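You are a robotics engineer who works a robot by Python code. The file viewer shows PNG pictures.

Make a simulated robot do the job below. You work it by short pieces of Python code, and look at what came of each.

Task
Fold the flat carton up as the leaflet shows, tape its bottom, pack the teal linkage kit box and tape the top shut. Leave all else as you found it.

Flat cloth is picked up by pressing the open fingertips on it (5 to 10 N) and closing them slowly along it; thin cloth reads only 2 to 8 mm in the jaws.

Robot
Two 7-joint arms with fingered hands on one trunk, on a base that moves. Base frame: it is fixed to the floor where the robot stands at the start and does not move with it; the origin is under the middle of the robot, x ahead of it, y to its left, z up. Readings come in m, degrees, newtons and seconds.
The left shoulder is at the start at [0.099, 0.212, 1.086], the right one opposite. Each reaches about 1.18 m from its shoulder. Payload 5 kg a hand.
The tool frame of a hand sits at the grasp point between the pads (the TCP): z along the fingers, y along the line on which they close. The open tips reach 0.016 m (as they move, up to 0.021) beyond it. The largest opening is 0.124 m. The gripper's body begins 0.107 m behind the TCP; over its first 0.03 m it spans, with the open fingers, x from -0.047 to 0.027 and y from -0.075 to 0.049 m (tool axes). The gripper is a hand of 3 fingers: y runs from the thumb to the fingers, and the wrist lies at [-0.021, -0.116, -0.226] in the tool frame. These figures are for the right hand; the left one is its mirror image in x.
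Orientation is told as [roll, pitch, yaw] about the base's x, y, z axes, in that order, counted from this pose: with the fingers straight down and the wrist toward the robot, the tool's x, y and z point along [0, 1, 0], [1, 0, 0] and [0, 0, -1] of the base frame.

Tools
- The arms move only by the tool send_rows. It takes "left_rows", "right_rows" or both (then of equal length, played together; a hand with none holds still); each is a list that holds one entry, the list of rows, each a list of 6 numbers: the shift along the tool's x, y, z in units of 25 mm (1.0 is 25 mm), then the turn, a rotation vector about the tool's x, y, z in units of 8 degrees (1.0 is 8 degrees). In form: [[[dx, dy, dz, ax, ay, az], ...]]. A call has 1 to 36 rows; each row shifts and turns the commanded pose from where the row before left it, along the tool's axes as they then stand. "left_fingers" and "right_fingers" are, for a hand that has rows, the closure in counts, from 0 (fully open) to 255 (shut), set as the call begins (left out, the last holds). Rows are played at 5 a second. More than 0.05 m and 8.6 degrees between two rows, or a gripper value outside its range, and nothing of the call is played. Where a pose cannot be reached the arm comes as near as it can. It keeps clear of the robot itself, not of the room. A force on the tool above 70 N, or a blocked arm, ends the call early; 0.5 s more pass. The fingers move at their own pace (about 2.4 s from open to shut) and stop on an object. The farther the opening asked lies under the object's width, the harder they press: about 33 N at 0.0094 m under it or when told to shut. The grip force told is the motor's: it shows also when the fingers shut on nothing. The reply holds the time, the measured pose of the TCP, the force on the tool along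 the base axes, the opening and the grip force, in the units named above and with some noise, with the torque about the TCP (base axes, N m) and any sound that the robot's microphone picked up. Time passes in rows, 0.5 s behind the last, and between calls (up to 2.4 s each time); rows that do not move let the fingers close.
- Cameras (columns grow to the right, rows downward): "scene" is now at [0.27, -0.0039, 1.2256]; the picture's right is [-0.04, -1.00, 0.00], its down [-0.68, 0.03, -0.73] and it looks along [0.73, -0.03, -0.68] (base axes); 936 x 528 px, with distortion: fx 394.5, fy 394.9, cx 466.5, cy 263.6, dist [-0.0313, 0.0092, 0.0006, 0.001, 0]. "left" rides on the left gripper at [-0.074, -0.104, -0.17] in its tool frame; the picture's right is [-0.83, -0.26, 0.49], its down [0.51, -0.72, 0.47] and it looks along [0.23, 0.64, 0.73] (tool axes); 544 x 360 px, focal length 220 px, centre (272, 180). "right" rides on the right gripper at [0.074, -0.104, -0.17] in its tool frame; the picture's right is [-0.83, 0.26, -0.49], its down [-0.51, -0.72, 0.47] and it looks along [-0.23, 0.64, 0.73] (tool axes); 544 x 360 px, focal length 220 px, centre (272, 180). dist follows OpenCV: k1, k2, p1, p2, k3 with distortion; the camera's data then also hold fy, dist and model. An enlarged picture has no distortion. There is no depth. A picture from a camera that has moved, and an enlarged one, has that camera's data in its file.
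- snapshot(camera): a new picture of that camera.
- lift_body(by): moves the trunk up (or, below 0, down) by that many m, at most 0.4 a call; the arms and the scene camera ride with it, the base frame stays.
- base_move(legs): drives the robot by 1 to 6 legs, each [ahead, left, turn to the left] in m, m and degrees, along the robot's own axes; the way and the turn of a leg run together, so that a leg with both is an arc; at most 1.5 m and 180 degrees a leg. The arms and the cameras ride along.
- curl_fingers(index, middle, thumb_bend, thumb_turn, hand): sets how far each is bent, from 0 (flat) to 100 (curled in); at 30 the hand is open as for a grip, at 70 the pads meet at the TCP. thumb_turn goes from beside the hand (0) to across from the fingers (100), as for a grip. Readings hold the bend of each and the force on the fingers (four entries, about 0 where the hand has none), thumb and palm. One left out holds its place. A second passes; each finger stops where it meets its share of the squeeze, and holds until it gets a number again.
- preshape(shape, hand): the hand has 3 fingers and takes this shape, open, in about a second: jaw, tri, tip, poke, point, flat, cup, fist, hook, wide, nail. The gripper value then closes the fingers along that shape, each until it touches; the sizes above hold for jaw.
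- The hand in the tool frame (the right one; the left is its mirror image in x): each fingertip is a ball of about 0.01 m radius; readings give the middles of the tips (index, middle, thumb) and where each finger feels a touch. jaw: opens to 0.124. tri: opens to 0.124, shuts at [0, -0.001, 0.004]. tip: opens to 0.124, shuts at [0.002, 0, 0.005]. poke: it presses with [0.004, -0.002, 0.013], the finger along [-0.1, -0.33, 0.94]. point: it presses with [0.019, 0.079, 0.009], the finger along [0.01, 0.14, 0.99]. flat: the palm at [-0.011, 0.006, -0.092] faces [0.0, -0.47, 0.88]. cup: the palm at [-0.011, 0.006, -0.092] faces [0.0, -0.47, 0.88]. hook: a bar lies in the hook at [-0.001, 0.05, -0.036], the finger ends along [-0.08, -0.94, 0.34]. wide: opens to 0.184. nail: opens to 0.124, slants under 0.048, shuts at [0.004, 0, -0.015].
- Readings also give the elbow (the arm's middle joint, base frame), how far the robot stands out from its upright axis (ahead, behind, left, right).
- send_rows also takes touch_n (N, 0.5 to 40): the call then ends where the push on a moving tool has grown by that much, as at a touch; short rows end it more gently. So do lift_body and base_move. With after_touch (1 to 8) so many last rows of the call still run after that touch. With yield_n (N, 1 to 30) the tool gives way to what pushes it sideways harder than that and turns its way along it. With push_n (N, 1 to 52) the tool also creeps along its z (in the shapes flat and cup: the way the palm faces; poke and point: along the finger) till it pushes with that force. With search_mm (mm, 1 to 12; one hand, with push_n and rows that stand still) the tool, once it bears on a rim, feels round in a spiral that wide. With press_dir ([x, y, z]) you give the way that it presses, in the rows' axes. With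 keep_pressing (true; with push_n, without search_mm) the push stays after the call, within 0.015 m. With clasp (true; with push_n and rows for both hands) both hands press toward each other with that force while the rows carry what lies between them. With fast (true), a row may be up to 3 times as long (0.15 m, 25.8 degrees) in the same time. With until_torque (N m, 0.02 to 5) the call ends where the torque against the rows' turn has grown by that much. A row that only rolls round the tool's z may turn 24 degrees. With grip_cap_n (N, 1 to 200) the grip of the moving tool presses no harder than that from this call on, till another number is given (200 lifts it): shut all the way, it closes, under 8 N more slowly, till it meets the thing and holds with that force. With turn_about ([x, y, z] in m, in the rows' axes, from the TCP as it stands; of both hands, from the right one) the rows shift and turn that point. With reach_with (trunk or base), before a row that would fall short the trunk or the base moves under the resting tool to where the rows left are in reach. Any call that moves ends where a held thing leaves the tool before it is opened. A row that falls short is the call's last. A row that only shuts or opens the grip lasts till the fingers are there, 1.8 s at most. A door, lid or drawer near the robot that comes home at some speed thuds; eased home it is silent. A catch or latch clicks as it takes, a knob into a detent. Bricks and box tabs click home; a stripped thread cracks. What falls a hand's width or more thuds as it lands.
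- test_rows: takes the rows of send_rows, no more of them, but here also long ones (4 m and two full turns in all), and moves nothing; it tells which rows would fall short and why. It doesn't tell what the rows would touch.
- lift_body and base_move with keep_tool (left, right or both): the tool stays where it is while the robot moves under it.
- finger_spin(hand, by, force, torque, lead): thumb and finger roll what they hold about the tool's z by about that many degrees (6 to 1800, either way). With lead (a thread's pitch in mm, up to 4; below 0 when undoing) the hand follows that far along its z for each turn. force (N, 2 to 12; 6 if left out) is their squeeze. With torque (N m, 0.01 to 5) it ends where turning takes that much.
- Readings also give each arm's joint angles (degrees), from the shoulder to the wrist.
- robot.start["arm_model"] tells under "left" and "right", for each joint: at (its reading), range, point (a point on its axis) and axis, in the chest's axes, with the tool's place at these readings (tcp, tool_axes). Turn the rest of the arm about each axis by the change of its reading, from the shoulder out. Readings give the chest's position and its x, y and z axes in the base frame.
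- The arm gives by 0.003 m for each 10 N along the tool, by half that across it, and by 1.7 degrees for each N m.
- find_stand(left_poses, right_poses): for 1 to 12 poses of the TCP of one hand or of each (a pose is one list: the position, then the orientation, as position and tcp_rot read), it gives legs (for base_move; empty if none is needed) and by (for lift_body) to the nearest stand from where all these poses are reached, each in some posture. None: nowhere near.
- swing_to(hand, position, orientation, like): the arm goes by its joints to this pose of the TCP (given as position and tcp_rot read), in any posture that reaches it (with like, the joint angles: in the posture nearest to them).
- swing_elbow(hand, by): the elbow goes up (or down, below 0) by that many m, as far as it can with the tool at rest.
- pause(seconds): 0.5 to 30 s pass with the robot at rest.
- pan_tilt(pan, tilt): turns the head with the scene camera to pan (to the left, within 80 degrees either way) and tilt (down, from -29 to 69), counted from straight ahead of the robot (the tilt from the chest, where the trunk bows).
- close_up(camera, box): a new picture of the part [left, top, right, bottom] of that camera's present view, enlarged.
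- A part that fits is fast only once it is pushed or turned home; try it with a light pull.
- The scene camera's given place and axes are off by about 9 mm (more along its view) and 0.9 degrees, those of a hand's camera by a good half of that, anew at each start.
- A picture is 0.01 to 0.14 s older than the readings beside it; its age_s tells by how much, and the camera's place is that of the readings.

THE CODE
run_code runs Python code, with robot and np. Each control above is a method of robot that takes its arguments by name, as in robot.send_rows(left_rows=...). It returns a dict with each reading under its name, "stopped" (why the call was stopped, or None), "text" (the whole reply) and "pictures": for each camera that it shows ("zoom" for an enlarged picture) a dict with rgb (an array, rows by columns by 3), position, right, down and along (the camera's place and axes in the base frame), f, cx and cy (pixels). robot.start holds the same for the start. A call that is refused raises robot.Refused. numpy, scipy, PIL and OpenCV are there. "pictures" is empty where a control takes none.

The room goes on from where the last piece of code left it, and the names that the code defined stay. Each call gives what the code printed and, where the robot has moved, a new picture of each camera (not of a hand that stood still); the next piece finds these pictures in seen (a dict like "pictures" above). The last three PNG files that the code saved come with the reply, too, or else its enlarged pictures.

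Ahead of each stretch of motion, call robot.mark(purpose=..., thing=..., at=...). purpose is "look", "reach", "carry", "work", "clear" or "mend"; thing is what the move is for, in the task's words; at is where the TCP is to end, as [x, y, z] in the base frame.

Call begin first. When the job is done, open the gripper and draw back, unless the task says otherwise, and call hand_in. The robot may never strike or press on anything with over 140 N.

Request:
begin()

```text
The code runs in /workdir/runs/start0.
time_s: 0.0
left_position: [0.7732, 0.2529, 1.0607]
left_tcp_rot: [-0.1, 0.0, 0.1]
left_force: [0.0, 0.4, -0.8]
left_moment: [0.0, -0.04, 0.0]
left_grip_width: 0.1235
left_grasp_force: 0.1
left_shape: jaw
left_bend: [30.0, 30.0, 30.0, 97.0]
left_finger forces: [0.1, 0.1, 0.0, 0.0, 0.0, 0.0]
left_fingertips: [[-0.0092, 0.0712, 0.0036], [0.0161, 0.0713, 0.0048], [-0.0008, -0.0721, 0.0015]]
left_joint angles: [99.8, 35.2, -23.6, 108.5, 46.1, -115.2, 33.0]
left_elbow: [0.4695, 0.4756, 0.9393]
right_position: [0.5861, -0.3712, 1.0341]
right_tcp_rot: [-0.1, 0.0, 0.0]
right_force: [0.4, 0.1, 0.2]
right_moment: [0.05, 0.01, 0.02]
right_grip_width: 0.1236
right_grasp_force: 0.0
right_shape: jaw
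right_bend: [30.0, 30.0, 30.0, 97.0]
right_finger forces: [0.1, 0.1, 0.0, 0.0, 0.0, 0.0]
right_fingertips: [[0.0093, 0.0707, 0.0039], [-0.0165, 0.0724, 0.0048], [0.0004, -0.0721, 0.0024]]
right_joint angles: [83.2, 74.2, -14.5, 131.0, -104.4, 97.1, -136.5]
right_elbow: [0.2245, -0.6698, 1.0168]
trunk travel left (down, up): [-0.275, 0.288]
robot x, y, heading: [-0.0006, -0.0014, 0.0]
stands out: [0.869, 0.297, 0.57, 0.762]
chest position: [0.0829, 0.0008, 1.0992]
chest axes: [[0.8074, 0.0, -0.59], [0.0, 1.0, 0.0], [0.59, 0.0, 0.8074]]
head pan, tilt: [-2.4, 42.9]
at 0 s; pictures: scene, right, left
```

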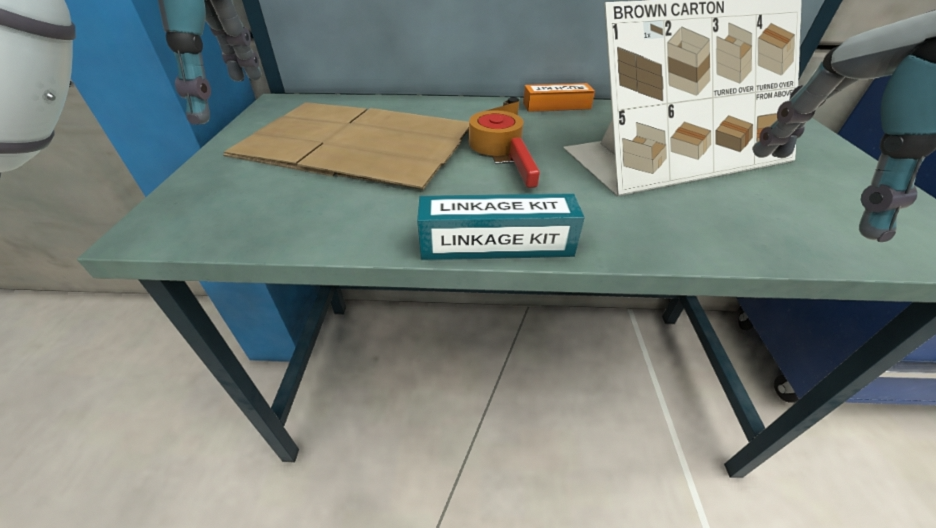

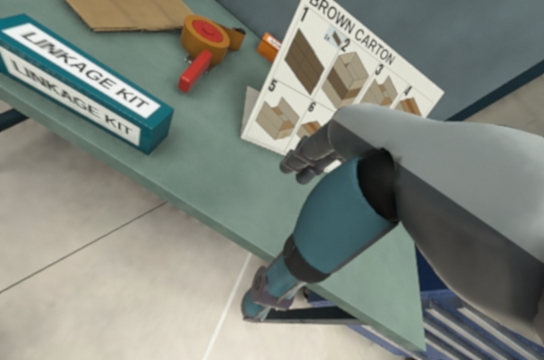

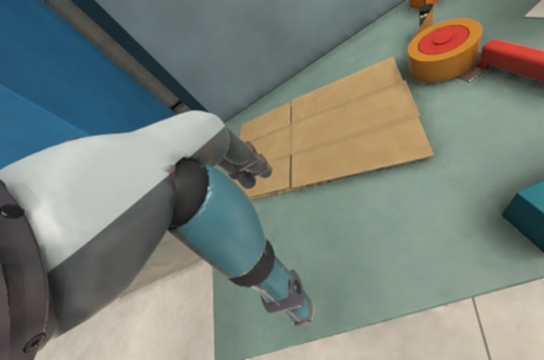

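```python
from PIL import Image
import cv2
def save(p,name):
    Image.fromarray(np.asarray(p['rgb']).astype(np.uint8)).save(name)
r=robot.close_up(camera='scene',box=[590,0,830,200]); save(r['pictures']['zoom'],'a.png')
r=robot.close_up(camera='scene',box=[210,80,480,210]); save(r['pictures']['zoom'],'b.png')
r=robot.close_up(camera='scene',box=[440,70,610,200]); save(r['pictures']['zoom'],'c.png')
print(r['text'])
print({k:(v if k!='rgb' else v.shape) for k,v in r['pictures']['zoom'].items()})
print(robot.start.keys())
print(robot.start['arm_model'])
for c in robot.start['pictures']:
    print(c,{k:(v if k!='rgb' else v.shape) for k,v in robot.start['pictures'][c].items()})
```

```text
3.99 times; it has an f, cx and cy of its own
{'position': array([ 0.27  , -0.0039,  1.2256]), 'right': array([-0.0426, -0.9991,  0.    ]), 'down': array([-0.6804,  0.029 , -0.7322]), 'along': array([ 0.7316, -0.0312, -0.681 ]), 'f': 1572.4, 'cx': 232.7, 'cy': 779.3, 'age_s': 0.037, 'rgb': (526, 936, 3)}
dict_keys(['stopped', 'text', 'time_s', 'left_position', 'left_tcp_rot', 'left_force', 'left_moment', 'left_grip_width', 'left_grasp_force', 'left_shape', 'left_bend', 'left_finger forces', 'left_fingertips', 'left_joint angles', 'left_elbow', 'right_position', 'right_tcp_rot', 'right_force', 'right_moment', 'right_grip_width', 'right_grasp_force', 'right_shape', 'right_bend', 'right_finger forces', 'right_fingertips', 'right_joint angles', 'right_elbow', 'trunk travel left (down, up)', 'robot x, y, heading', 'stands out', 'chest position', 'chest axes', 'head pan, tilt', 'pictures', 'arm_model'])
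{'left': {'at': [99.77, 35.23, -23.6, 108.46, 46.08, -115.17, 33.03], 'range': [[-66.0, 170.0], [-23.0, 147.0], [-147.0, 147.0], [2.0, 144.0], [-164.0, 164.0], [-115.0, 115.0], [-172.0, 172.0]], 'point': [[0.02, 0.1279, 0.0], [0.02, 0.2117, 0.0], [0.1355, 0.2945, 0.0199], [0.4077, 0.4759, 0.1002], [0.4096, 0.4222, 0.2357], [0.3535, 0.2742, 0.4909], [0.4062, 0.2742, 0.4749]], 'axis': [[0.0, -1.0, 0.0], [-0.1698, 0.0, 0.9855], [-0.805, -0.5769, -0.1387], [0.5889, -0.7485, -0.3048], [0.1866, 0.4929, -0.8498], [-0.158, -0.8387, -0.5211], [-0.957, -0.0001, 0.2902]], 'slides': [False, False, False, False, False, False, False], 'tcp': [0.58, 0.2529, 0.377], 'tool_axes': [[-0.0002, 1.0, -0.0005], [0.8077, 0.0005, 0.5896], [0.5896, -0.0003, -0.8077]]}, 'right': {'at': [83.19, 74.24, -14.49, 131.04, -104.41, 97.1, -136.5], 'range': [[-66.0, 170.0], [-23.0, 147.0], [-147.0, 147.0], [2.0, 144.0], [-164.0, 164.0], [-115.0, 115.0], [-172.0, 172.0]], 'point': [[0.02, -0.128, 0.0], [0.02, -0.2117, 0.0], [0.0587, -0.3499, -0.0046], [0.1617, -0.6697, 0.0181], [0.19, -0.5977, 0.1416], [0.217, -0.3925, 0.3593], [0.2697, -0.3925, 0.3433]], 'axis': [[0.0, -1.0, 0.0], [-0.1186, 0.0, -0.9929], [0.2696, -0.9624, -0.0322], [-0.8956, -0.2629, 0.3589], [0.0899, 0.6831, 0.7247], [-0.1991, 0.7253, -0.659], [0.9572, 0.0, -0.2893]], 'slides': [False, False, False, False, False, False, False], 'tcp': [0.4436, -0.3712, 0.2456], 'tool_axes': [[0.0, 1.0, -0.0001], [0.8071, 0.0, 0.5904], [0.5904, -0.0001, -0.8071]]}}
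scene {'position': array([ 0.27  , -0.0039,  1.2256]), 'right': array([-0.0426, -0.9991,  0.    ]), 'down': array([-0.6804,  0.029 , -0.7322]), 'along': array([ 0.7316, -0.0312, -0.681 ]), 'f': 394.5, 'cx': 466.5, 'cy': 263.6, 'fy': 394.9, 'dist': array([-0.0313,  0.0092,  0.0006,  0.001 ,  0.    ]), 'model': 'radial', 'age_s': 0.037, 'rgb': (528, 936, 3)}
right {'position': array([ 0.482 , -0.2984,  1.2054]), 'right': array([ 0.2618, -0.8307,  0.4913]), 'down': array([-0.7218, -0.5064, -0.4718]), 'along': array([ 0.6408, -0.2311, -0.7321]), 'f': 219.9, 'cx': 272.0, 'cy': 180.0, 'age_s': 0.032, 'rgb': (360, 544, 3)}
left {'position': array([0.6697, 0.1804, 1.2306]), 'right': array([-0.2621, -0.8305, -0.4914]), 'down': array([-0.722 ,  0.5067, -0.4712]), 'along': array([ 0.6404,  0.2312, -0.7323]), 'f': 219.9, 'cx': 272.0, 'cy': 180.0, 'age_s': 0.043, 'rgb': (360, 544, 3)}
at 0 s; pictures: a.png, b.png, c.png
```

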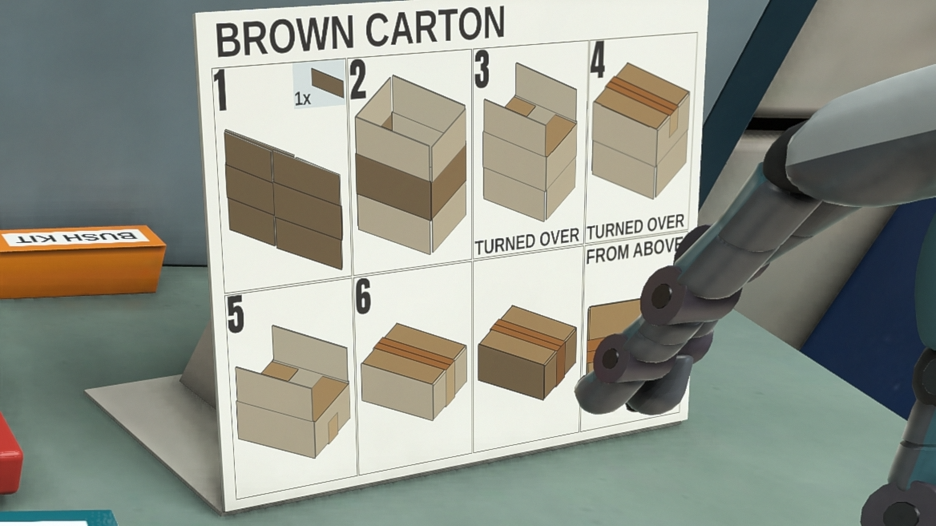

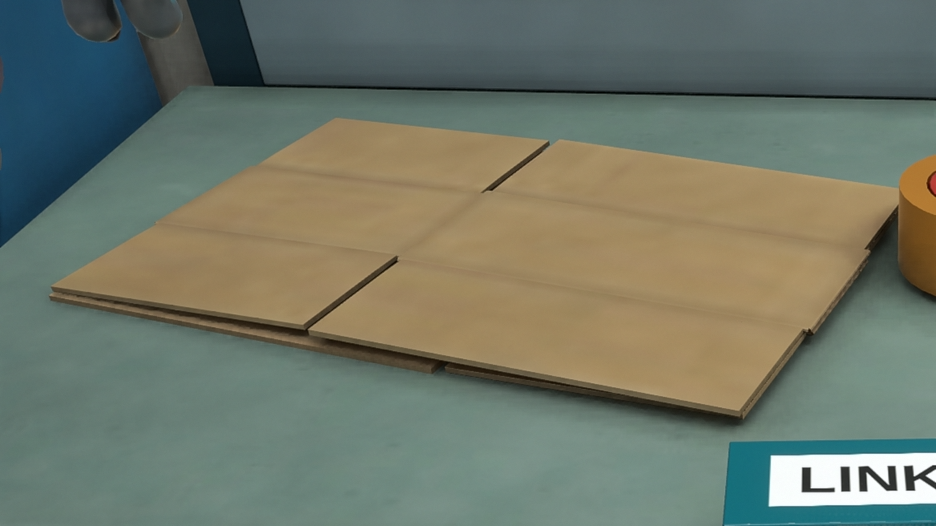

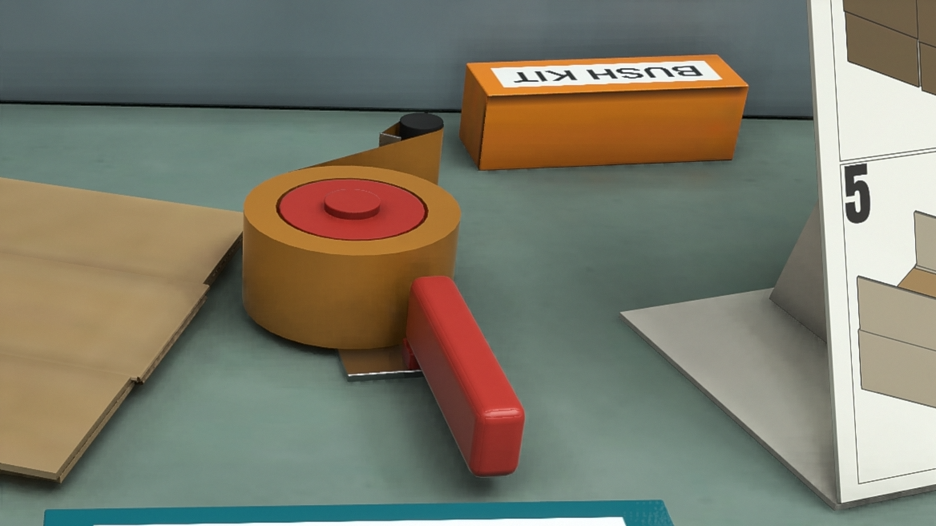

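```python
r=robot.close_up(camera='scene',box=[610,10,720,110]); save(r['pictures']['zoom'],'a.png')
r=robot.close_up(camera='scene',box=[700,10,810,110]); save(r['pictures']['zoom'],'b.png')
r=robot.close_up(camera='scene',box=[615,95,800,195]); save(r['pictures']['zoom'],'c.png')
```

```text
at 0 s; pictures: a.png, b.png, c.png
```

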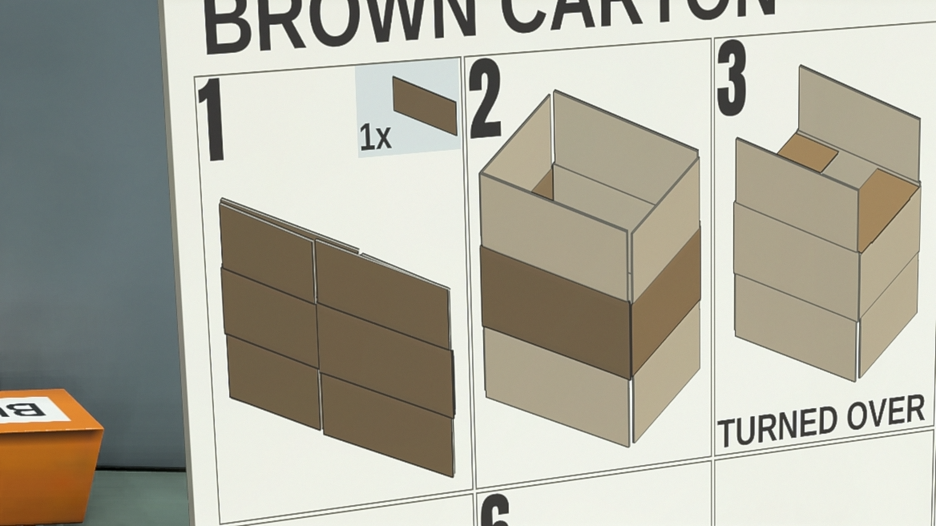

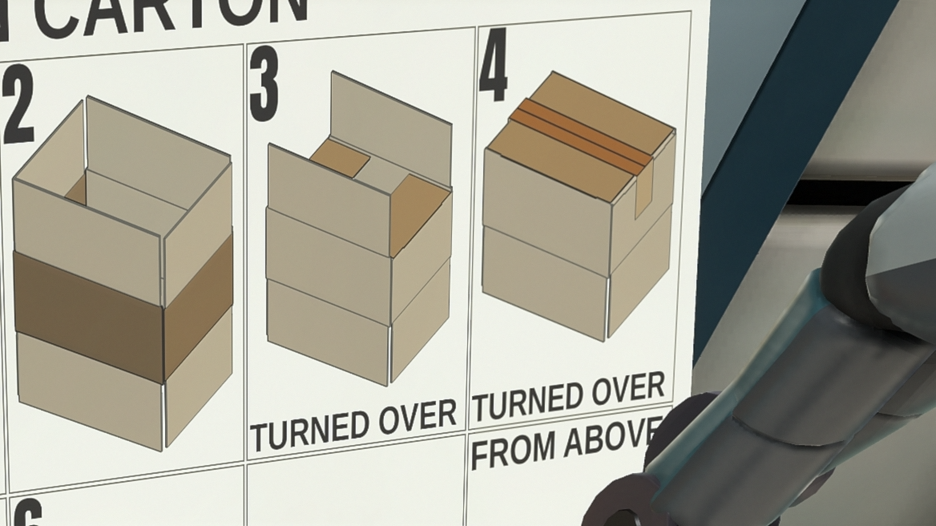

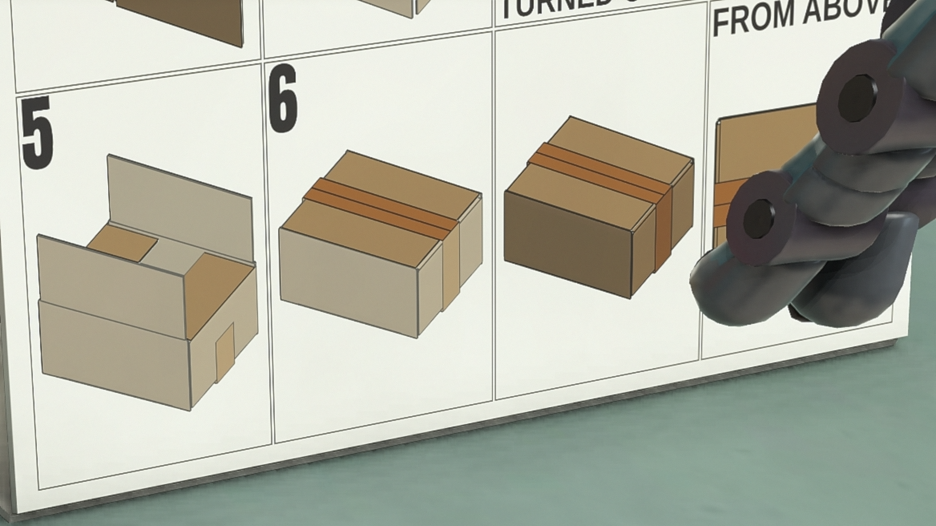

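```python
r=robot.close_up(camera='left',box=[390,0,544,100]); save(r['pictures']['zoom'],'a.png')
r=robot.close_up(camera='right',box=[150,0,290,100]); save(r['pictures']['zoom'],'b.png')
r=robot.close_up(camera='left',box=[220,40,450,210]); save(r['pictures']['zoom'],'c.png')
```

```text
at 0 s; pictures: a.png, b.png, c.png
```

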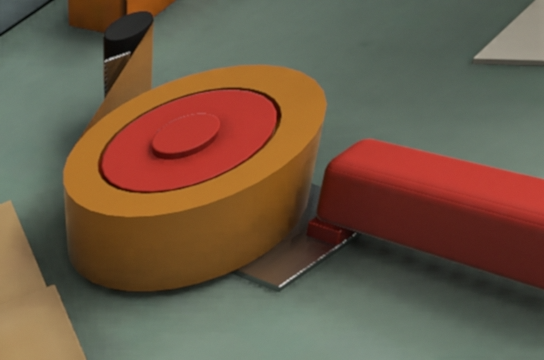

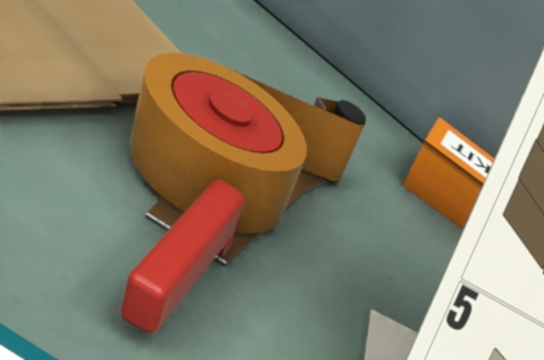

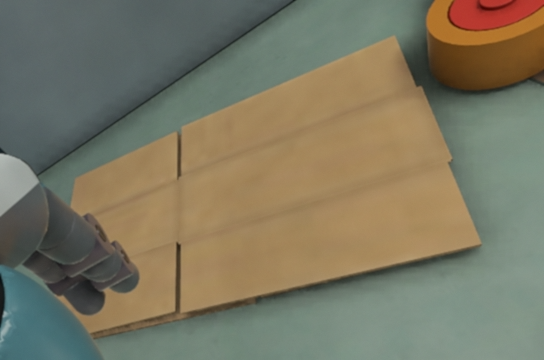

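```python
from scipy.spatial.transform import Rotation as Rot
np.set_printoptions(precision=4,suppress=True,linewidth=150)
def ray(p,u,v):
    if 'dist' in p and p.get('dist') is not None and np.any(p['dist']):
        K=np.array([[p['f'],0,p['cx']],[0,p.get('fy',p['f']),p['cy']],[0,0,1]])
        x,y=cv2.undistortPoints(np.array([[[u,v]]],float),K,np.array(p['dist'],float))[0,0]
    else:
        x=(u-p['cx'])/p['f']; y=(v-p['cy'])/p.get('fy',p['f'])
    d=np.array(p['along'])+x*np.array(p['right'])+y*np.array(p['down'])
    return np.array(p['position'],float),d/np.linalg.norm(d)
def onz(p,u,v,z):
    o,d=ray(p,u,v); return o+d*(z-o[2])/d[2]
def onplane(p,u,v,P0,n):
    o,d=ray(p,u,v); n=np.array(n,float); return o+d*((np.array(P0)-o)@n)/(d@n)
def proj(p,P):
    P=np.array(P,float)-p['position']; z=P@p['along']; x=P@p['right']/z; y=P@p['down']/z
    if 'dist' in p and p.get('dist') is not None:
        k1,k2,p1,p2,k3=p['dist']; r2=x*x+y*y; s=1+k1*r2+k2*r2*r2
        x,y=x*s+2*p1*x*y+p2*(r2+2*x*x),y*s+p1*(r2+2*y*y)+2*p2*x*y
    return np.array([p['cx']+p['f']*x,p['cy']+p.get('fy',p['f'])*y])
def tri(*obs):
    A=np.zeros((3,3));b=np.zeros(3);rs=[]
    for p,u,v in obs:
        o,d=ray(p,u,v);M=np.eye(3)-np.outer(d,d);A+=M;b+=M@o;rs.append((o,M))
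    P=np.linalg.solve(A,b); return P,[round(float(np.linalg.norm(M@(P-o))),4) for o,M in rs]
def zoom(cam,box,name=None):
    p=robot.close_up(camera=cam,box=box)['pictures']['zoom']
    if name: save(p,name)
    return p
S0=robot.start['pictures']['scene'];L0=robot.start['pictures']['left'];R0=robot.start['pictures']['right']
zc=zoom('scene',[210,80,480,210]); zg=zoom('scene',[440,70,610,200])
lg=zoom('left',[390,0,544,100]); rg=zoom('right',[150,0,290,100]); lc=zoom('left',[220,40,450,210])
print('carton near right',tri((zc,742,413),(lc,481,243)))
print('carton notch near',tri((zc,398,258),(lc,178,243)))
print('carton notch far',tri((zc,484,191),(lc,179,178)))
print('carton far right',tri((zg,243,211),(lc,394,37)))
print('carton near slot',tri((zc,309,328),(lc,179,311)))
print('hub',tri((zg,352,200),(lg,186,133),(rg,231,104)))
print('roller top',tri((zg,421,121),(lg,129,25),(rg,350,110)))
print('plate corner',tri((zg,348,376),(lg,278,286),(rg,147,214)))
print('leaflet foot',tri((zg,621,312),(lg,474,59),(rg,371,311)))
zb=zoom('scene',[400,170,600,280],'a.png')
rb=zoom('right',[0,0,200,170],'b.png')
lb=zoom('left',[440,160,544,270],'c.png')
```

```text
carton near right (array([0.8466, 0.0382, 0.8733]), [0.0084, 0.0084])
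carton notch near (array([1.0038, 0.2373, 0.8811]), [0.0088, 0.0088])
carton notch far (array([1.0822, 0.2027, 0.8869]), [0.0084, 0.0084])
carton far right (array([ 1.0796, -0.0478,  0.8867]), [0.0069, 0.0069])
carton near slot (array([0.9309, 0.2671, 0.8768]), [0.0098, 0.0098])
hub (array([ 1.0296, -0.1063,  0.9129]), [0.0127, 0.0064, 0.0104])
roller top (array([ 1.1371, -0.1548,  0.9107]), [0.0128, 0.006, 0.0099])
plate corner (array([ 0.9562, -0.1002,  0.8579]), [0.0131, 0.0069, 0.0093])
leaflet foot (array([ 1.0178, -0.2468,  0.8568]), [0.0126, 0.006, 0.0087])
at 0 s; pictures: a.png, b.png, c.png
```

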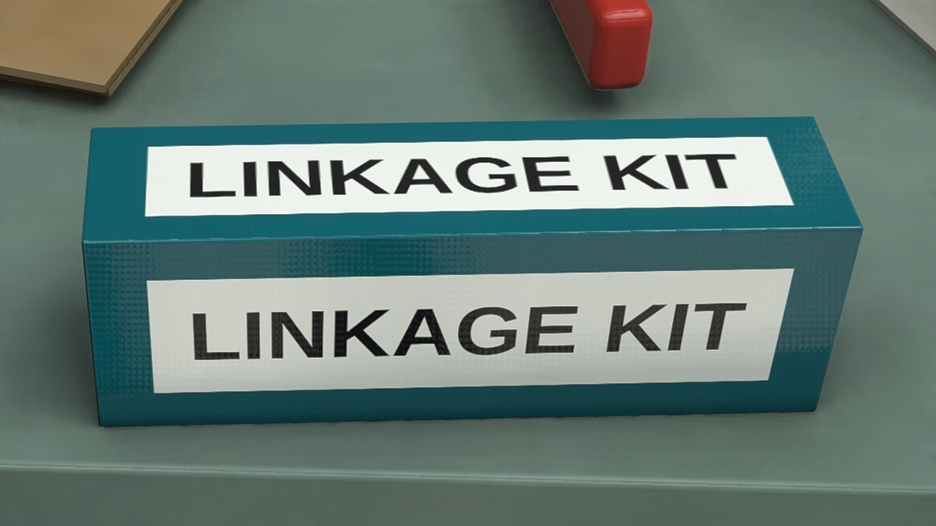

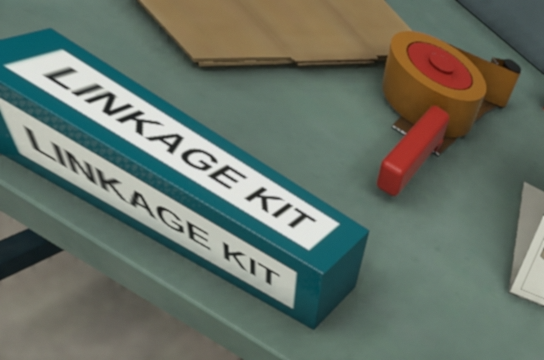

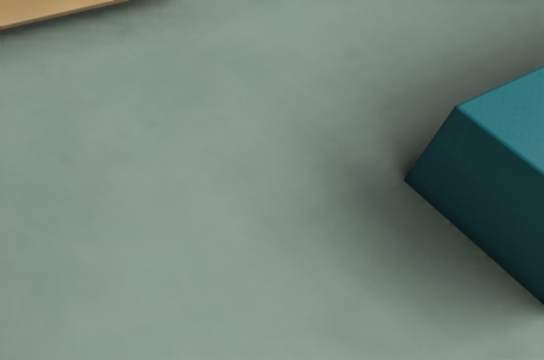

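```python
R_0=np.array([[0,1,0],[1,0,0],[0,0,-1]],float).T
def Rof(rpy): return Rot.from_euler('xyz',rpy,degrees=True).as_matrix()@R_0
def rpyof(R): return Rot.from_matrix(R@R_0.T).as_euler('xyz',degrees=True)
def tips(r,h): return np.array(r[h+'_position'])+np.array(r[h+'_fingertips'])@Rof(r[h+'_tcp_rot']).T
def drawtips(p,r,hands,name=None):
    im=np.ascontiguousarray(p['rgb']).astype(np.uint8).copy()
    for h in hands:
        for T in tips(r,h):
            z=(T-p['position'])@p['along']
            if z>0.02:
                u=proj(p,T); cv2.circle(im,(int(u[0]),int(u[1])),int(p['f']*0.01/z),(255,0,0),1); print(h,u)
    if name: Image.fromarray(im).save(name)
    return im
st=robot.start
z1=zoom('scene',[150,20,290,140]); drawtips(z1,st,['left'],'a.png')
z2=zoom('scene',[730,110,936,260]); drawtips(z2,st,['right'],'b.png')
z3=zoom('left',[200,140,360,340]); i3=drawtips(z3,st,['left'])
z4=zoom('right',[190,140,350,340]); i4=drawtips(z4,st,['right'])
Image.fromarray(np.vstack([i3,i4])).save('c.png')
```

```text
left [670.801  231.7956]
left [591.5645 236.9952]
left [446.442  403.5821]
right [346.0374 126.9627]
right [420.0152 125.4727]
right [760.2829 393.2903]
left [236.9796  52.8565]
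left [206.4888  73.6706]
left [298.0039 302.288 ]
right [294.9023  54.3902]
right [326.6756  73.3539]
right [235.1173 301.9619]
at 0 s; pictures: a.png, b.png, c.png
```

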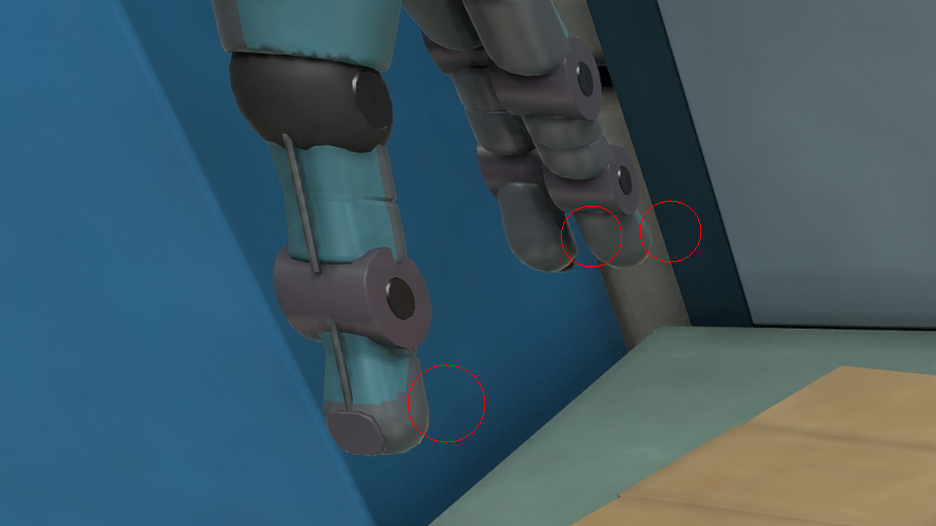

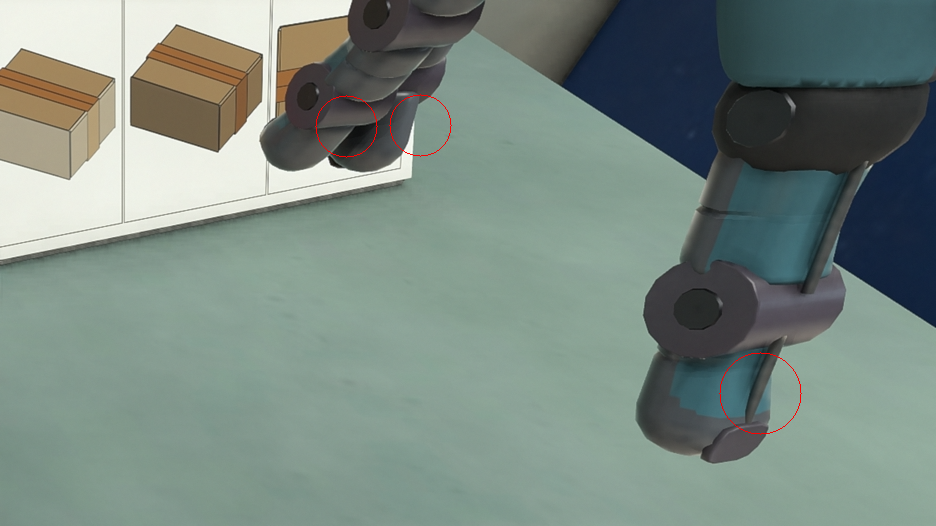

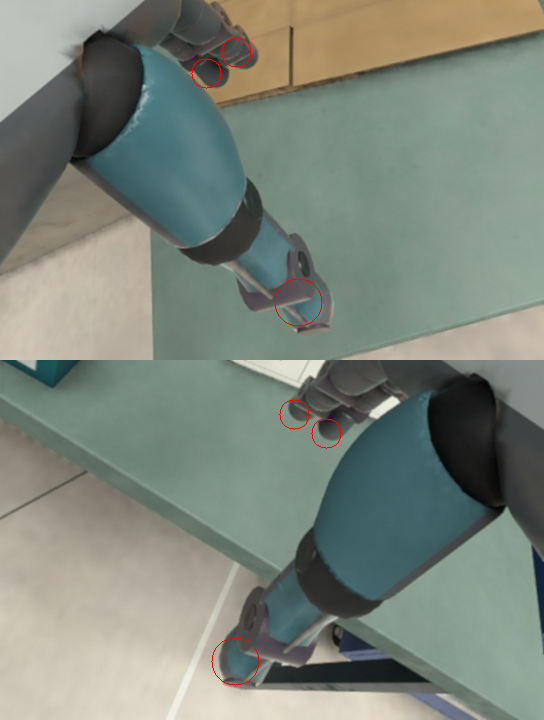

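```python
from scipy.optimize import least_squares
CAL={c:np.zeros(6) for c in ['scene','left','right']}
def fix(p,cam,cal=None):
    c=(cal or CAL)[cam]
    M=np.array([p['right'],p['down'],p['along']],float).T
    U,_,Vt=np.linalg.svd(M);M=U@Vt
    M2=M@Rot.from_rotvec(c[3:]).as_matrix()
    q=dict(p);q['position']=np.array(p['position'])+M@c[:3];q['right'],q['down'],q['along']=M2.T
    return q
KN=[] # (cam,pic,u,v,P,sigma m)
FE={} # name: [(cam,pic,u,v)]
tl,tr=tips(st,'left'),tips(st,'right')
for (u,v),P in zip([(618,235),(542,238),(382,412)],tl): KN.append(('scene',z1,u,v,P,0.002))
for (u,v),P in zip([(294,139),(375,138),(690,410)],tr): KN.append(('scene',z2,u,v,P,0.002))
for (u,v),P in zip([(243,54),(213,72),(308,305)],tl): KN.append(('left',z3,u,v,P,0.002))
for (u,v),P in zip([(302,48),(333,66),(243,298)],tr): KN.append(('right',z4,u,v,P,0.002))
FE['c_nr']=[('scene',zc,742,411),('left',lc,481,243),('right',rb,196,61)]
FE['c_notch_n']=[('scene',zc,398,258),('left',lc,178,243)]
FE['c_notch_f']=[('scene',zc,484,191),('left',lc,179,178)]
FE['c_fr']=[('scene',zg,243,211),('left',lc,394,37)]
FE['c_slot_n']=[('scene',zc,309,328),('left',lc,180,311)]
FE['c_slot_f']=[('scene',zc,558,140),('left',lc,183,125)]
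FE['c_fl']=[('scene',zc,336,119),('left',lc,76,178)]
FE['hub']=[('scene',zg,352,200),('left',lg,186,133),('right',rg,231,104)]
FE['roller']=[('scene',zg,421,121),('left',lg,129,25),('right',rg,350,110)]
FE['plate']=[('scene',zg,348,376),('left',lg,278,286),('right',rg,147,214)]
FE['leaf']=[('scene',zg,621,312),('left',lg,474,59),('right',rg,371,311)]
FE['t_tfl']=[('scene',zb,92,128),('left',lb,457,106),('right',rb,51,29)]
FE['t_tfr']=[('scene',zb,813,117),('right',rb,368,231)]
FE['t_tnr']=[('scene',zb,862,227),('right',rb,322,275)]
FE['t_bnr']=[('scene',zb,816,410),('right',rb,313,328)]
def rres(p,u,v,P):
    o,d=ray(p,u,v); w=P-o; e=w-d*(w@d); return np.array([e@p['right'],e@p['down'],e@p['along']])
def BA(verbose=True):
    cams=['scene','left','right']
    def res(x):
        cal={c:x[6*i:6*i+6] for i,c in enumerate(cams)}
        out=[]
        for c in cams:
            s=1 if c=='scene' else 0.6
            out+=list(cal[c][:3]/(0.006*s))+list(cal[c][3:]/(np.radians(0.6)*s))
        for c,p,u,v,P,s in KN: out+=list(rres(fix(p,c,cal),u,v,P)/s)
        for n,ob in FE.items():
            if len(ob)<2: continue
            o2=[(fix(p,c,cal),u,v) for c,p,u,v in ob]; P,_=tri(*o2)
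            for q,u,v in o2: out+=list(rres(q,u,v,P)/0.001)
        return np.array(out)
    s=least_squares(res,np.concatenate([CAL[c] for c in cams]),loss='soft_l1',x_scale=0.01)
    for i,c in enumerate(cams):
        CAL[c]=s.x[6*i:6*i+6]
        print(c,CAL[c][:3],np.degrees(CAL[c][3:]))
    if verbose:
        for n,ob in FE.items():
            if len(ob)>1: print(n,*tri(*[(fix(p,c),u,v) for c,p,u,v in ob]))
        print([round(float(np.linalg.norm(rres(fix(p,c),u,v,P))),4) for c,p,u,v,P,s in KN])
BA()
```

```text
scene [ 0.0117 -0.0027  0.0013] [ 0.0703  0.3902 -0.0986]
left [-0.0035  0.0002  0.0005] [-0.0014 -0.099   0.1663]
right [-0.0038  0.0031  0.002 ] [-0.2909  0.0062 -0.3361]
c_nr [0.8584 0.0294 0.8636] [0.0003, 0.0002, 0.0002]
c_notch_n [1.0257 0.2359 0.8681] [0.0004, 0.0004]
c_notch_f [1.1135 0.2006 0.8704] [0.0002, 0.0002]
c_fr [ 1.1074 -0.0622  0.8719] [0.0001, 0.0001]
c_slot_n [0.9444 0.2646 0.868 ] [0.0006, 0.0006]
c_slot_f [1.1944 0.164  0.8714] [0.0008, 0.0008]
c_fl [1.2441 0.3265 0.8681] [0.0002, 0.0002]
hub [ 1.0314 -0.1117  0.9092] [0.0001, 0.0008, 0.0009]
roller [ 1.1395 -0.1603  0.907 ] [0.0005, 0.0003, 0.0002]
plate [ 0.9574 -0.1058  0.8541] [0.0005, 0.0004, 0.0001]
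leaf [ 1.0189 -0.2528  0.8534] [0.0004, 0.0004, 0.0008]
t_tfl [0.7435 0.0261 0.9207] [0.0002, 0.0002, 0.0]
t_tfr [ 0.7424 -0.1924  0.9198] [0.0001, 0.0001]
t_tnr [ 0.6861 -0.1925  0.9195] [0.0003, 0.0003]
t_bnr [ 0.6859 -0.1918  0.8519] [0.001, 0.001]
[0.0004, 0.0013, 0.0005, 0.0011, 0.0009, 0.0012, 0.001, 0.001, 0.001, 0.0006, 0.0007, 0.0013]
at 0 s; pictures: none, as the robot has not moved
```

```python
ZT=0.851
def Z(cam,box,name=None): return fix(zoom(cam,box,name),cam)
a=Z('scene',[215,130,335,190],'a.png')
b=Z('scene',[390,110,500,195],'b.png')
c=Z('scene',[470,85,540,130],'c.png')
S=fix(S0,'scene')
for n,(u,v) in dict(fl=(80,260),fr=(935,287),bl=(264,94),bm=(600,99),fm=(500,269)).items(): print(n,onz(S,u,v,ZT))
zcf=fix(zc,'scene')
for n,(u,v,z) in dict(nl_top=(52,287,0.859),nl_bot=(50,297,0.854),l1=(157,223,0.859),l2=(260,165,0.859),fl=(336,119,0.859),botslot=(437,367,0.854),r1=(810,330,0.865),r2=(870,251,0.865)).items(): print(n,onz(zcf,u,v,z))
```

```text
fl [0.7071 0.5188 0.851 ]
fr [ 0.6052 -0.6709  0.851 ]
bl [1.3597 0.4705 0.851 ]
bm [ 1.2901 -0.4119  0.851 ]
fm [ 0.6639 -0.0825  0.851 ]
nl_top [1.0148 0.433  0.859 ]
nl_bot [1.0125 0.4352 0.854 ]
l1 [1.099  0.4026 0.859 ]
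l2 [1.1879 0.3652 0.859 ]
fl [1.2691 0.3351 0.859 ]
botslot [0.9247 0.196  0.854 ]
r1 [ 0.9377 -0.0051  0.865 ]
r2 [ 1.0324 -0.0413  0.865 ]
at 0 s; pictures: a.png, b.png, c.png
```

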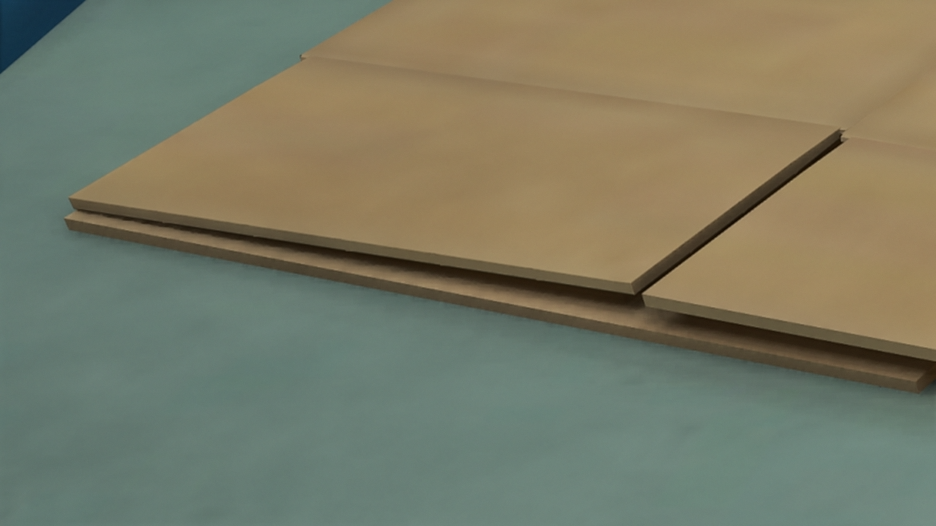

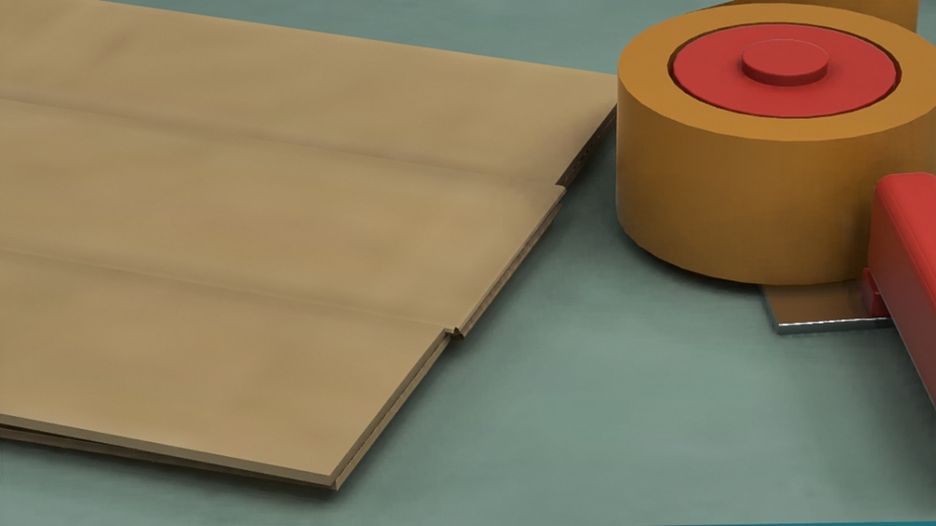

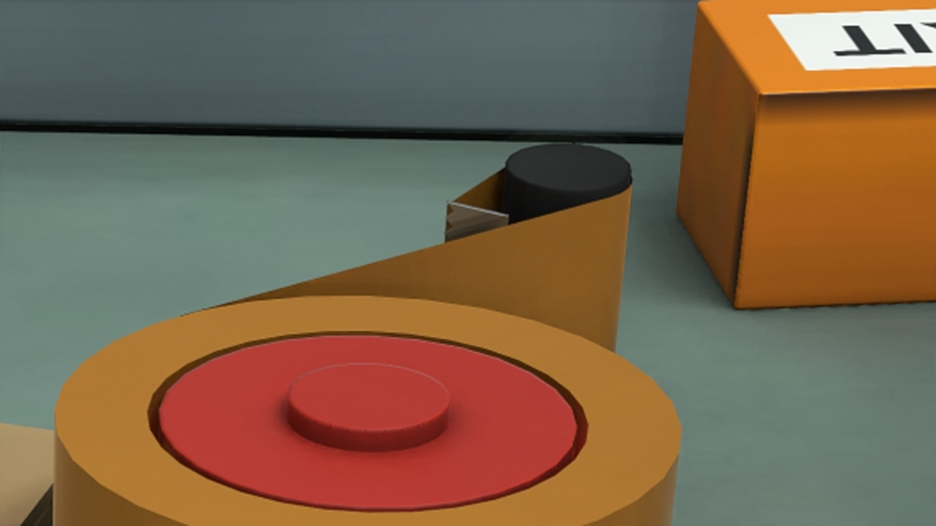

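```python
def ortho(p,z,xr,yr,res=0.0005,grid=0.02):
    xs=np.arange(xr[1],xr[0],-res); ys=np.arange(yr[1],yr[0],-res)
    X,Y=np.meshgrid(xs,ys,indexing='ij'); P=np.stack([X,Y,np.full_like(X,z)],-1).reshape(-1,3)
    U=proj(p,P); mx=U[0].reshape(X.shape).astype(np.float32); my=U[1].reshape(X.shape).astype(np.float32)
    im=cv2.remap(np.ascontiguousarray(p['rgb']).astype(np.uint8),mx,my,cv2.INTER_LINEAR)
    if grid:
        for x in np.arange(np.ceil(xr[0]/grid)*grid,xr[1],grid):
            i=int(round((xr[1]-x)/res)); im[i:i+1,::3]=(255,255,255); cv2.putText(im,'%.2f'%x,(0,i),0,0.35,(255,255,0),1)
        for y in np.arange(np.ceil(yr[0]/grid)*grid,yr[1],grid):
            j=int(round((yr[1]-y)/res)); im[::3,j:j+1]=(255,255,255); cv2.putText(im,'%.2f'%y,(j,10),0,0.35,(255,255,0),1)
    return im
g1=fix(zg,'scene');g2=fix(lg,'left');g3=fix(rg,'right')
ims=[ortho(g,0.904,(0.82,1.18),(-0.22,-0.04),0.0005) for g in (g1,g2,g3)]
Image.fromarray(np.hstack(ims)).save('a.png')
print('blade tip',tri((c,447,202),(g2,105,60),(g3,316,104)))
print('blade root',tri((c,508,215),(g2,129,53)))
print('roller',tri((c,568,166),(g2,129,25),(g3,350,110)), onz(c,505,168,0.906),onz(c,632,170,0.906))
print('handle near top',tri((g1,501,409),(g3,146,290)))
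print('handle far top',tri((g1,432,278),(g3,226,186),(g2,350,148)))
print('handle near bot',tri((g1,495,474),(g3,140,327)))
rg2=Z('right',[170,15,250,100],'b.png')
lg2=Z('left',[470,20,544,100],'c.png')
```

```text
blade tip (array([ 1.1287, -0.1379,  0.9029]), [0.0022, 0.001, 0.003])
blade root (array([ 1.1211, -0.1471,  0.9047]), [0.0008, 0.0008])
roller (array([ 1.1395, -0.1604,  0.9071]), [0.0007, 0.0004, 0.0003]) [ 1.1429 -0.1496  0.906 ] [ 1.1411 -0.1736  0.906 ]
handle near top (array([ 0.8502, -0.1572,  0.8933]), [0.0022, 0.0022])
handle far top (array([ 0.9718, -0.1438,  0.8965]), [0.0006, 0.001, 0.0012])
handle near bot (array([ 0.8534, -0.1581,  0.8626]), [0.0001, 0.0001])
at 0 s; pictures: a.png, b.png, c.png
```

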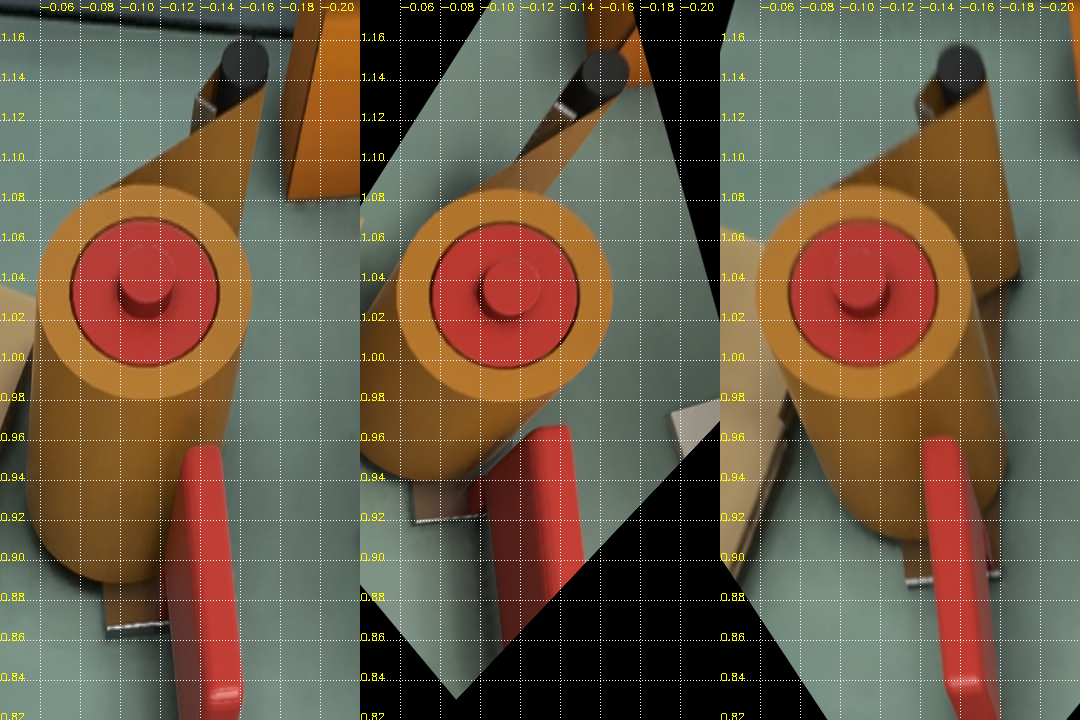

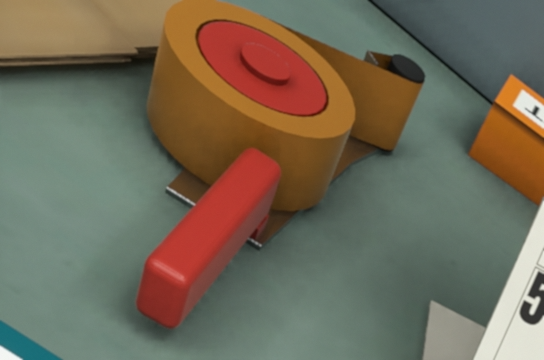

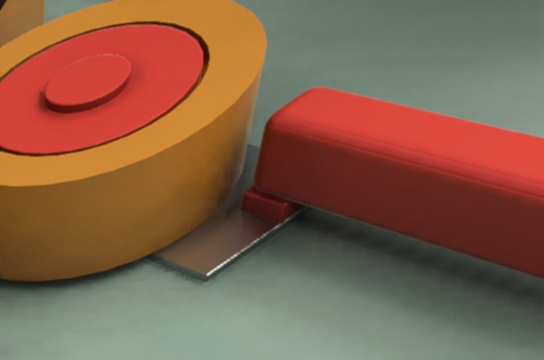

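```python
for n,(u,v,z) in dict(pillar1=(248,358,0),pillar2=(292,360,0),legFL=(288,460,0),legFR=(736,474,0),legBL=(339,313,0),wall=(100,292,0),leafL=(619,194,ZT),leafR=(795,161,ZT),cart=(790,400,0)).items(): print(n,onz(S,u,v,z))
print('leaf top',tri((S,606,2),(fix(R0,'right'),301,-1)))
AM=robot.start['arm_model']
def fk(h,q,full=False):
    m=AM[h]; R=np.eye(3); t=np.zeros(3); pts=[];axs=[]
    for i in range(7):
        p=np.array(m['point'][i]); ax=np.array(m['axis'][i]); ax=ax/np.linalg.norm(ax)
        pts.append(R@p+t); axs.append(R@ax)
        Ri=Rot.from_rotvec(ax*np.radians(q[i]-m['at'][i])).as_matrix()
        t=t+R@(p-Ri@p); R=R@Ri
    P=R@np.array(m['tcp'])+t; Rt=R@np.array(m['tool_axes']).T
    return (P,Rt,np.array(pts),np.array(axs)) if full else (P,Rt)
def chest(r): return np.array(r['chest position']),np.array(r['chest axes']).T
def ik(h,P,R,q0,ch,it=60,pull=0.03):
    cp,cR=ch; Pt=cR.T@(np.array(P)-cp); Rt=cR.T@R
    rg=np.array(AM[h]['range']); q=np.array(q0,float); mid=rg.mean(1); half=(rg[:,1]-rg[:,0])/2
    for k in range(it):
        p,r,pts,axs=fk(h,q,True)
        e=np.r_[Pt-p,0.3*Rot.from_matrix(Rt@r.T).as_rotvec()]
        J=np.vstack([np.cross(axs,p-pts).T,0.3*axs.T])
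        Ji=J.T@np.linalg.inv(J@J.T+1e-4*np.eye(6))
        g=-pull*((q-mid)/half)**5*(k<it-8)*5
        dq=Ji@e+(np.eye(7)-Ji@J)@g
        dq*=min(1,0.25/max(1e-9,np.abs(dq).max()))
        q=np.clip(q+np.degrees(dq),rg[:,0],rg[:,1])
    p,r,pts,axs=fk(h,q,True)
    return q,np.linalg.norm(Pt-p),np.degrees(Rot.from_matrix(Rt@r.T).magnitude()),pts@cR.T+cp
for h in ['left','right']:
    cp,cR=chest(st); P,R,pts,_=fk(h,st[h+'_joint angles'],True); print(cR@P+cp, rpyof(cR@R)); print(pts@cR.T+cp)
print(robot.find_stand(left_poses=[[1.143,0.39,0.87,-40,0,-20],[0.9,0.3,1.0,-90,0,0],[0.9,0.25,1.05,-30,0,0]],right_poses=[[0.985,-0.03,0.87,30,0,-20],[0.9,0.12,1.0,90,0,0],[0.9,0.2,1.27,90,0,0],[0.93,-0.15,0.87,0,0,96]])['text'])
```

```text
pillar1 [1.1191 0.7376 0.    ]
pillar2 [1.1048 0.5733 0.    ]
legFL [0.7518 0.4904 0.    ]
legFR [ 0.6519 -0.8349  0.    ]
legBL [1.3212 0.4434 0.    ]
wall [1.4781 1.5017 0.    ]
leafL [ 0.8445 -0.3111  0.851 ]
leafR [ 0.9542 -0.7119  0.851 ]
cart [ 0.8707 -1.1487  0.    ]
leaf top (array([ 0.9703, -0.2655,  1.1034]), [0.0134, 0.0134])
[0.7733 0.2533 1.0618] [ 0.0058  0.0037 -0.0533]
[[0.099  0.1287 1.0874]
 [0.099  0.2125 1.0874]
 [0.2041 0.2952 1.0354]
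 [0.4714 0.4765 0.9397]
 [0.5527 0.4227 1.0481]
 [0.6576 0.2746 1.2873]
 [0.6907 0.2746 1.2433]]
[ 0.5862 -0.3703  1.0357] [ 0.0455 -0.0117  0.0054]
[[ 0.099  -0.1272  1.0874]
 [ 0.099  -0.2109  1.0874]
 [ 0.1277 -0.3491  1.0608]
 [ 0.2244 -0.6688  1.0182]
 [ 0.3201 -0.5969  1.1013]
 [ 0.4704 -0.3918  1.2612]
 [ 0.5035 -0.3918  1.2172]]
legs: [[0.3, 0.15, 0.0]]
by: 0.0
at 0 s; pictures: scene
```

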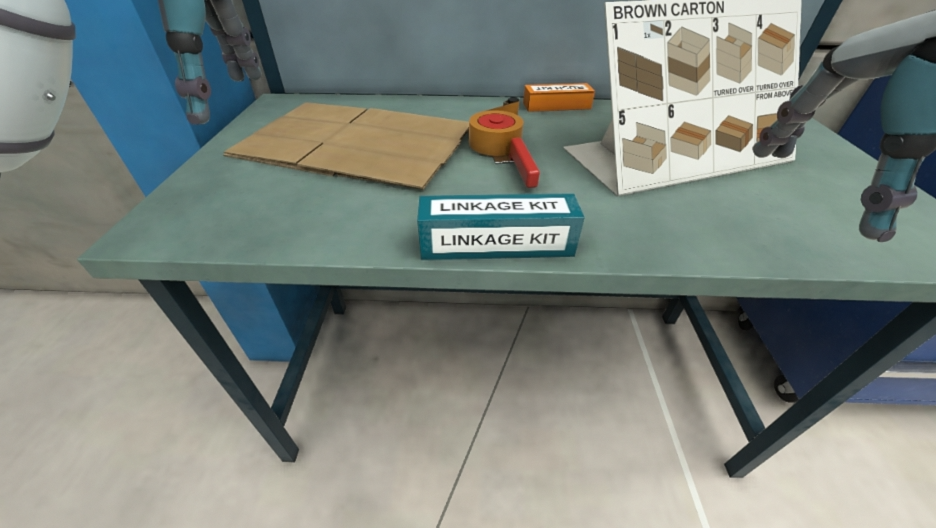

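```python
def show(r,hs=('left','right')):
    global ST
    ST=r
    print('t',r.get('time_s'),'stopped:',r.get('stopped'))
    for h in hs:
        print(h,r[h+'_position'],r[h+'_tcp_rot'],'F',r[h+'_force'],'M',r[h+'_moment'],'w',r[h+'_grip_width'],'g',r[h+'_grasp_force'],'ff',r[h+'_finger forces'],'q',r[h+'_joint angles'],'elb',r[h+'_elbow'])
    known=set(robot.start.keys())
    for k in r:
        if k not in known: print(k,':',r[k])
robot.mark(purpose='reach',thing='flat carton',at=[1.064,0.18,0.88])
r=robot.lift_body(by=0.2); show(r)
r=robot.base_move(legs=[[0.22,0.18,0]]); print(r['text']); ST=r
```

```text
t 3.1 stopped: None
left [0.776, 0.2527, 1.258] [-0.1, 0.2, 0.0] F [0.4, -0.1, -0.2] M [-0.04, 0.03, -0.01] w 0.1235 g 0.0 ff [0.0, 0.0, 0.1, 0.0, 0.1, 0.1] q [88.2, 31.7, -23.1, 102.1, 42.0, -113.8, 28.5] elb [0.4514, 0.4519, 1.1369]
right [0.5868, -0.3703, 1.2341] [0.0, 0.2, -0.1] F [0.3, 0.2, 0.4] M [0.01, 0.01, 0.0] w 0.1238 g 0.0 ff [0.0, 0.0, 0.1, 0.1, 0.1, 0.0] q [79.9, 72.2, -25.4, 126.1, -106.3, 96.1, -137.9] elb [0.2135, -0.6599, 1.217]
time_s: 5.8
left_position: [0.9923, 0.4339, 1.2598]
left_tcp_rot: [-0.2, 0.1, 0.0]
left_force: [-0.6, 0.5, 0.4]
left_moment: [0.01, -0.03, 0.0]
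left_grip_width: 0.1235
left_grasp_force: 0.0
left_shape: jaw
left_bend: [30.0, 30.0, 30.0, 97.0]
left_finger forces: [0.0, 0.0, 0.1, 0.0, 0.0, 0.1]
left_fingertips: [[-0.0092, 0.0712, 0.0036], [0.0161, 0.0713, 0.0048], [-0.0008, -0.0721, 0.0015]]
left_joint angles: [88.3, 31.7, -23.1, 102.2, 42.0, -113.8, 28.5]
left_elbow: [0.6681, 0.6289, 1.1338]
right_position: [0.8046, -0.1907, 1.2336]
right_tcp_rot: [0.0, 0.1, -0.1]
right_force: [-0.2, 0.3, -0.1]
right_moment: [-0.01, -0.01, -0.01]
right_grip_width: 0.1238
right_grasp_force: 0.0
right_shape: jaw
right_bend: [30.0, 30.0, 30.0, 97.0]
right_finger forces: [0.0, 0.1, 0.0, 0.0, 0.0, 0.0]
right_fingertips: [[0.0093, 0.0707, 0.0039], [-0.0165, 0.0724, 0.0048], [0.0004, -0.0721, 0.0024]]
right_joint angles: [79.9, 72.2, -25.4, 126.1, -106.3, 96.1, -137.9]
right_elbow: [0.4313, -0.4819, 1.2214]
trunk travel left (down, up): [-0.472, 0.091]
robot x, y, heading: [0.2177, 0.1769, 0.2]
stands out: [0.87, 0.26, 0.545, 0.755]
chest position: [0.2609, 0.1802, 1.2897]
chest axes: [[0.9186, 0.0, -0.3953], [-0.0003, 1.0, -0.0005], [0.3953, 0.0005, 0.9186]]
head pan, tilt: [-2.4, 42.9]
at 6 s; pictures: scene, right, left
```

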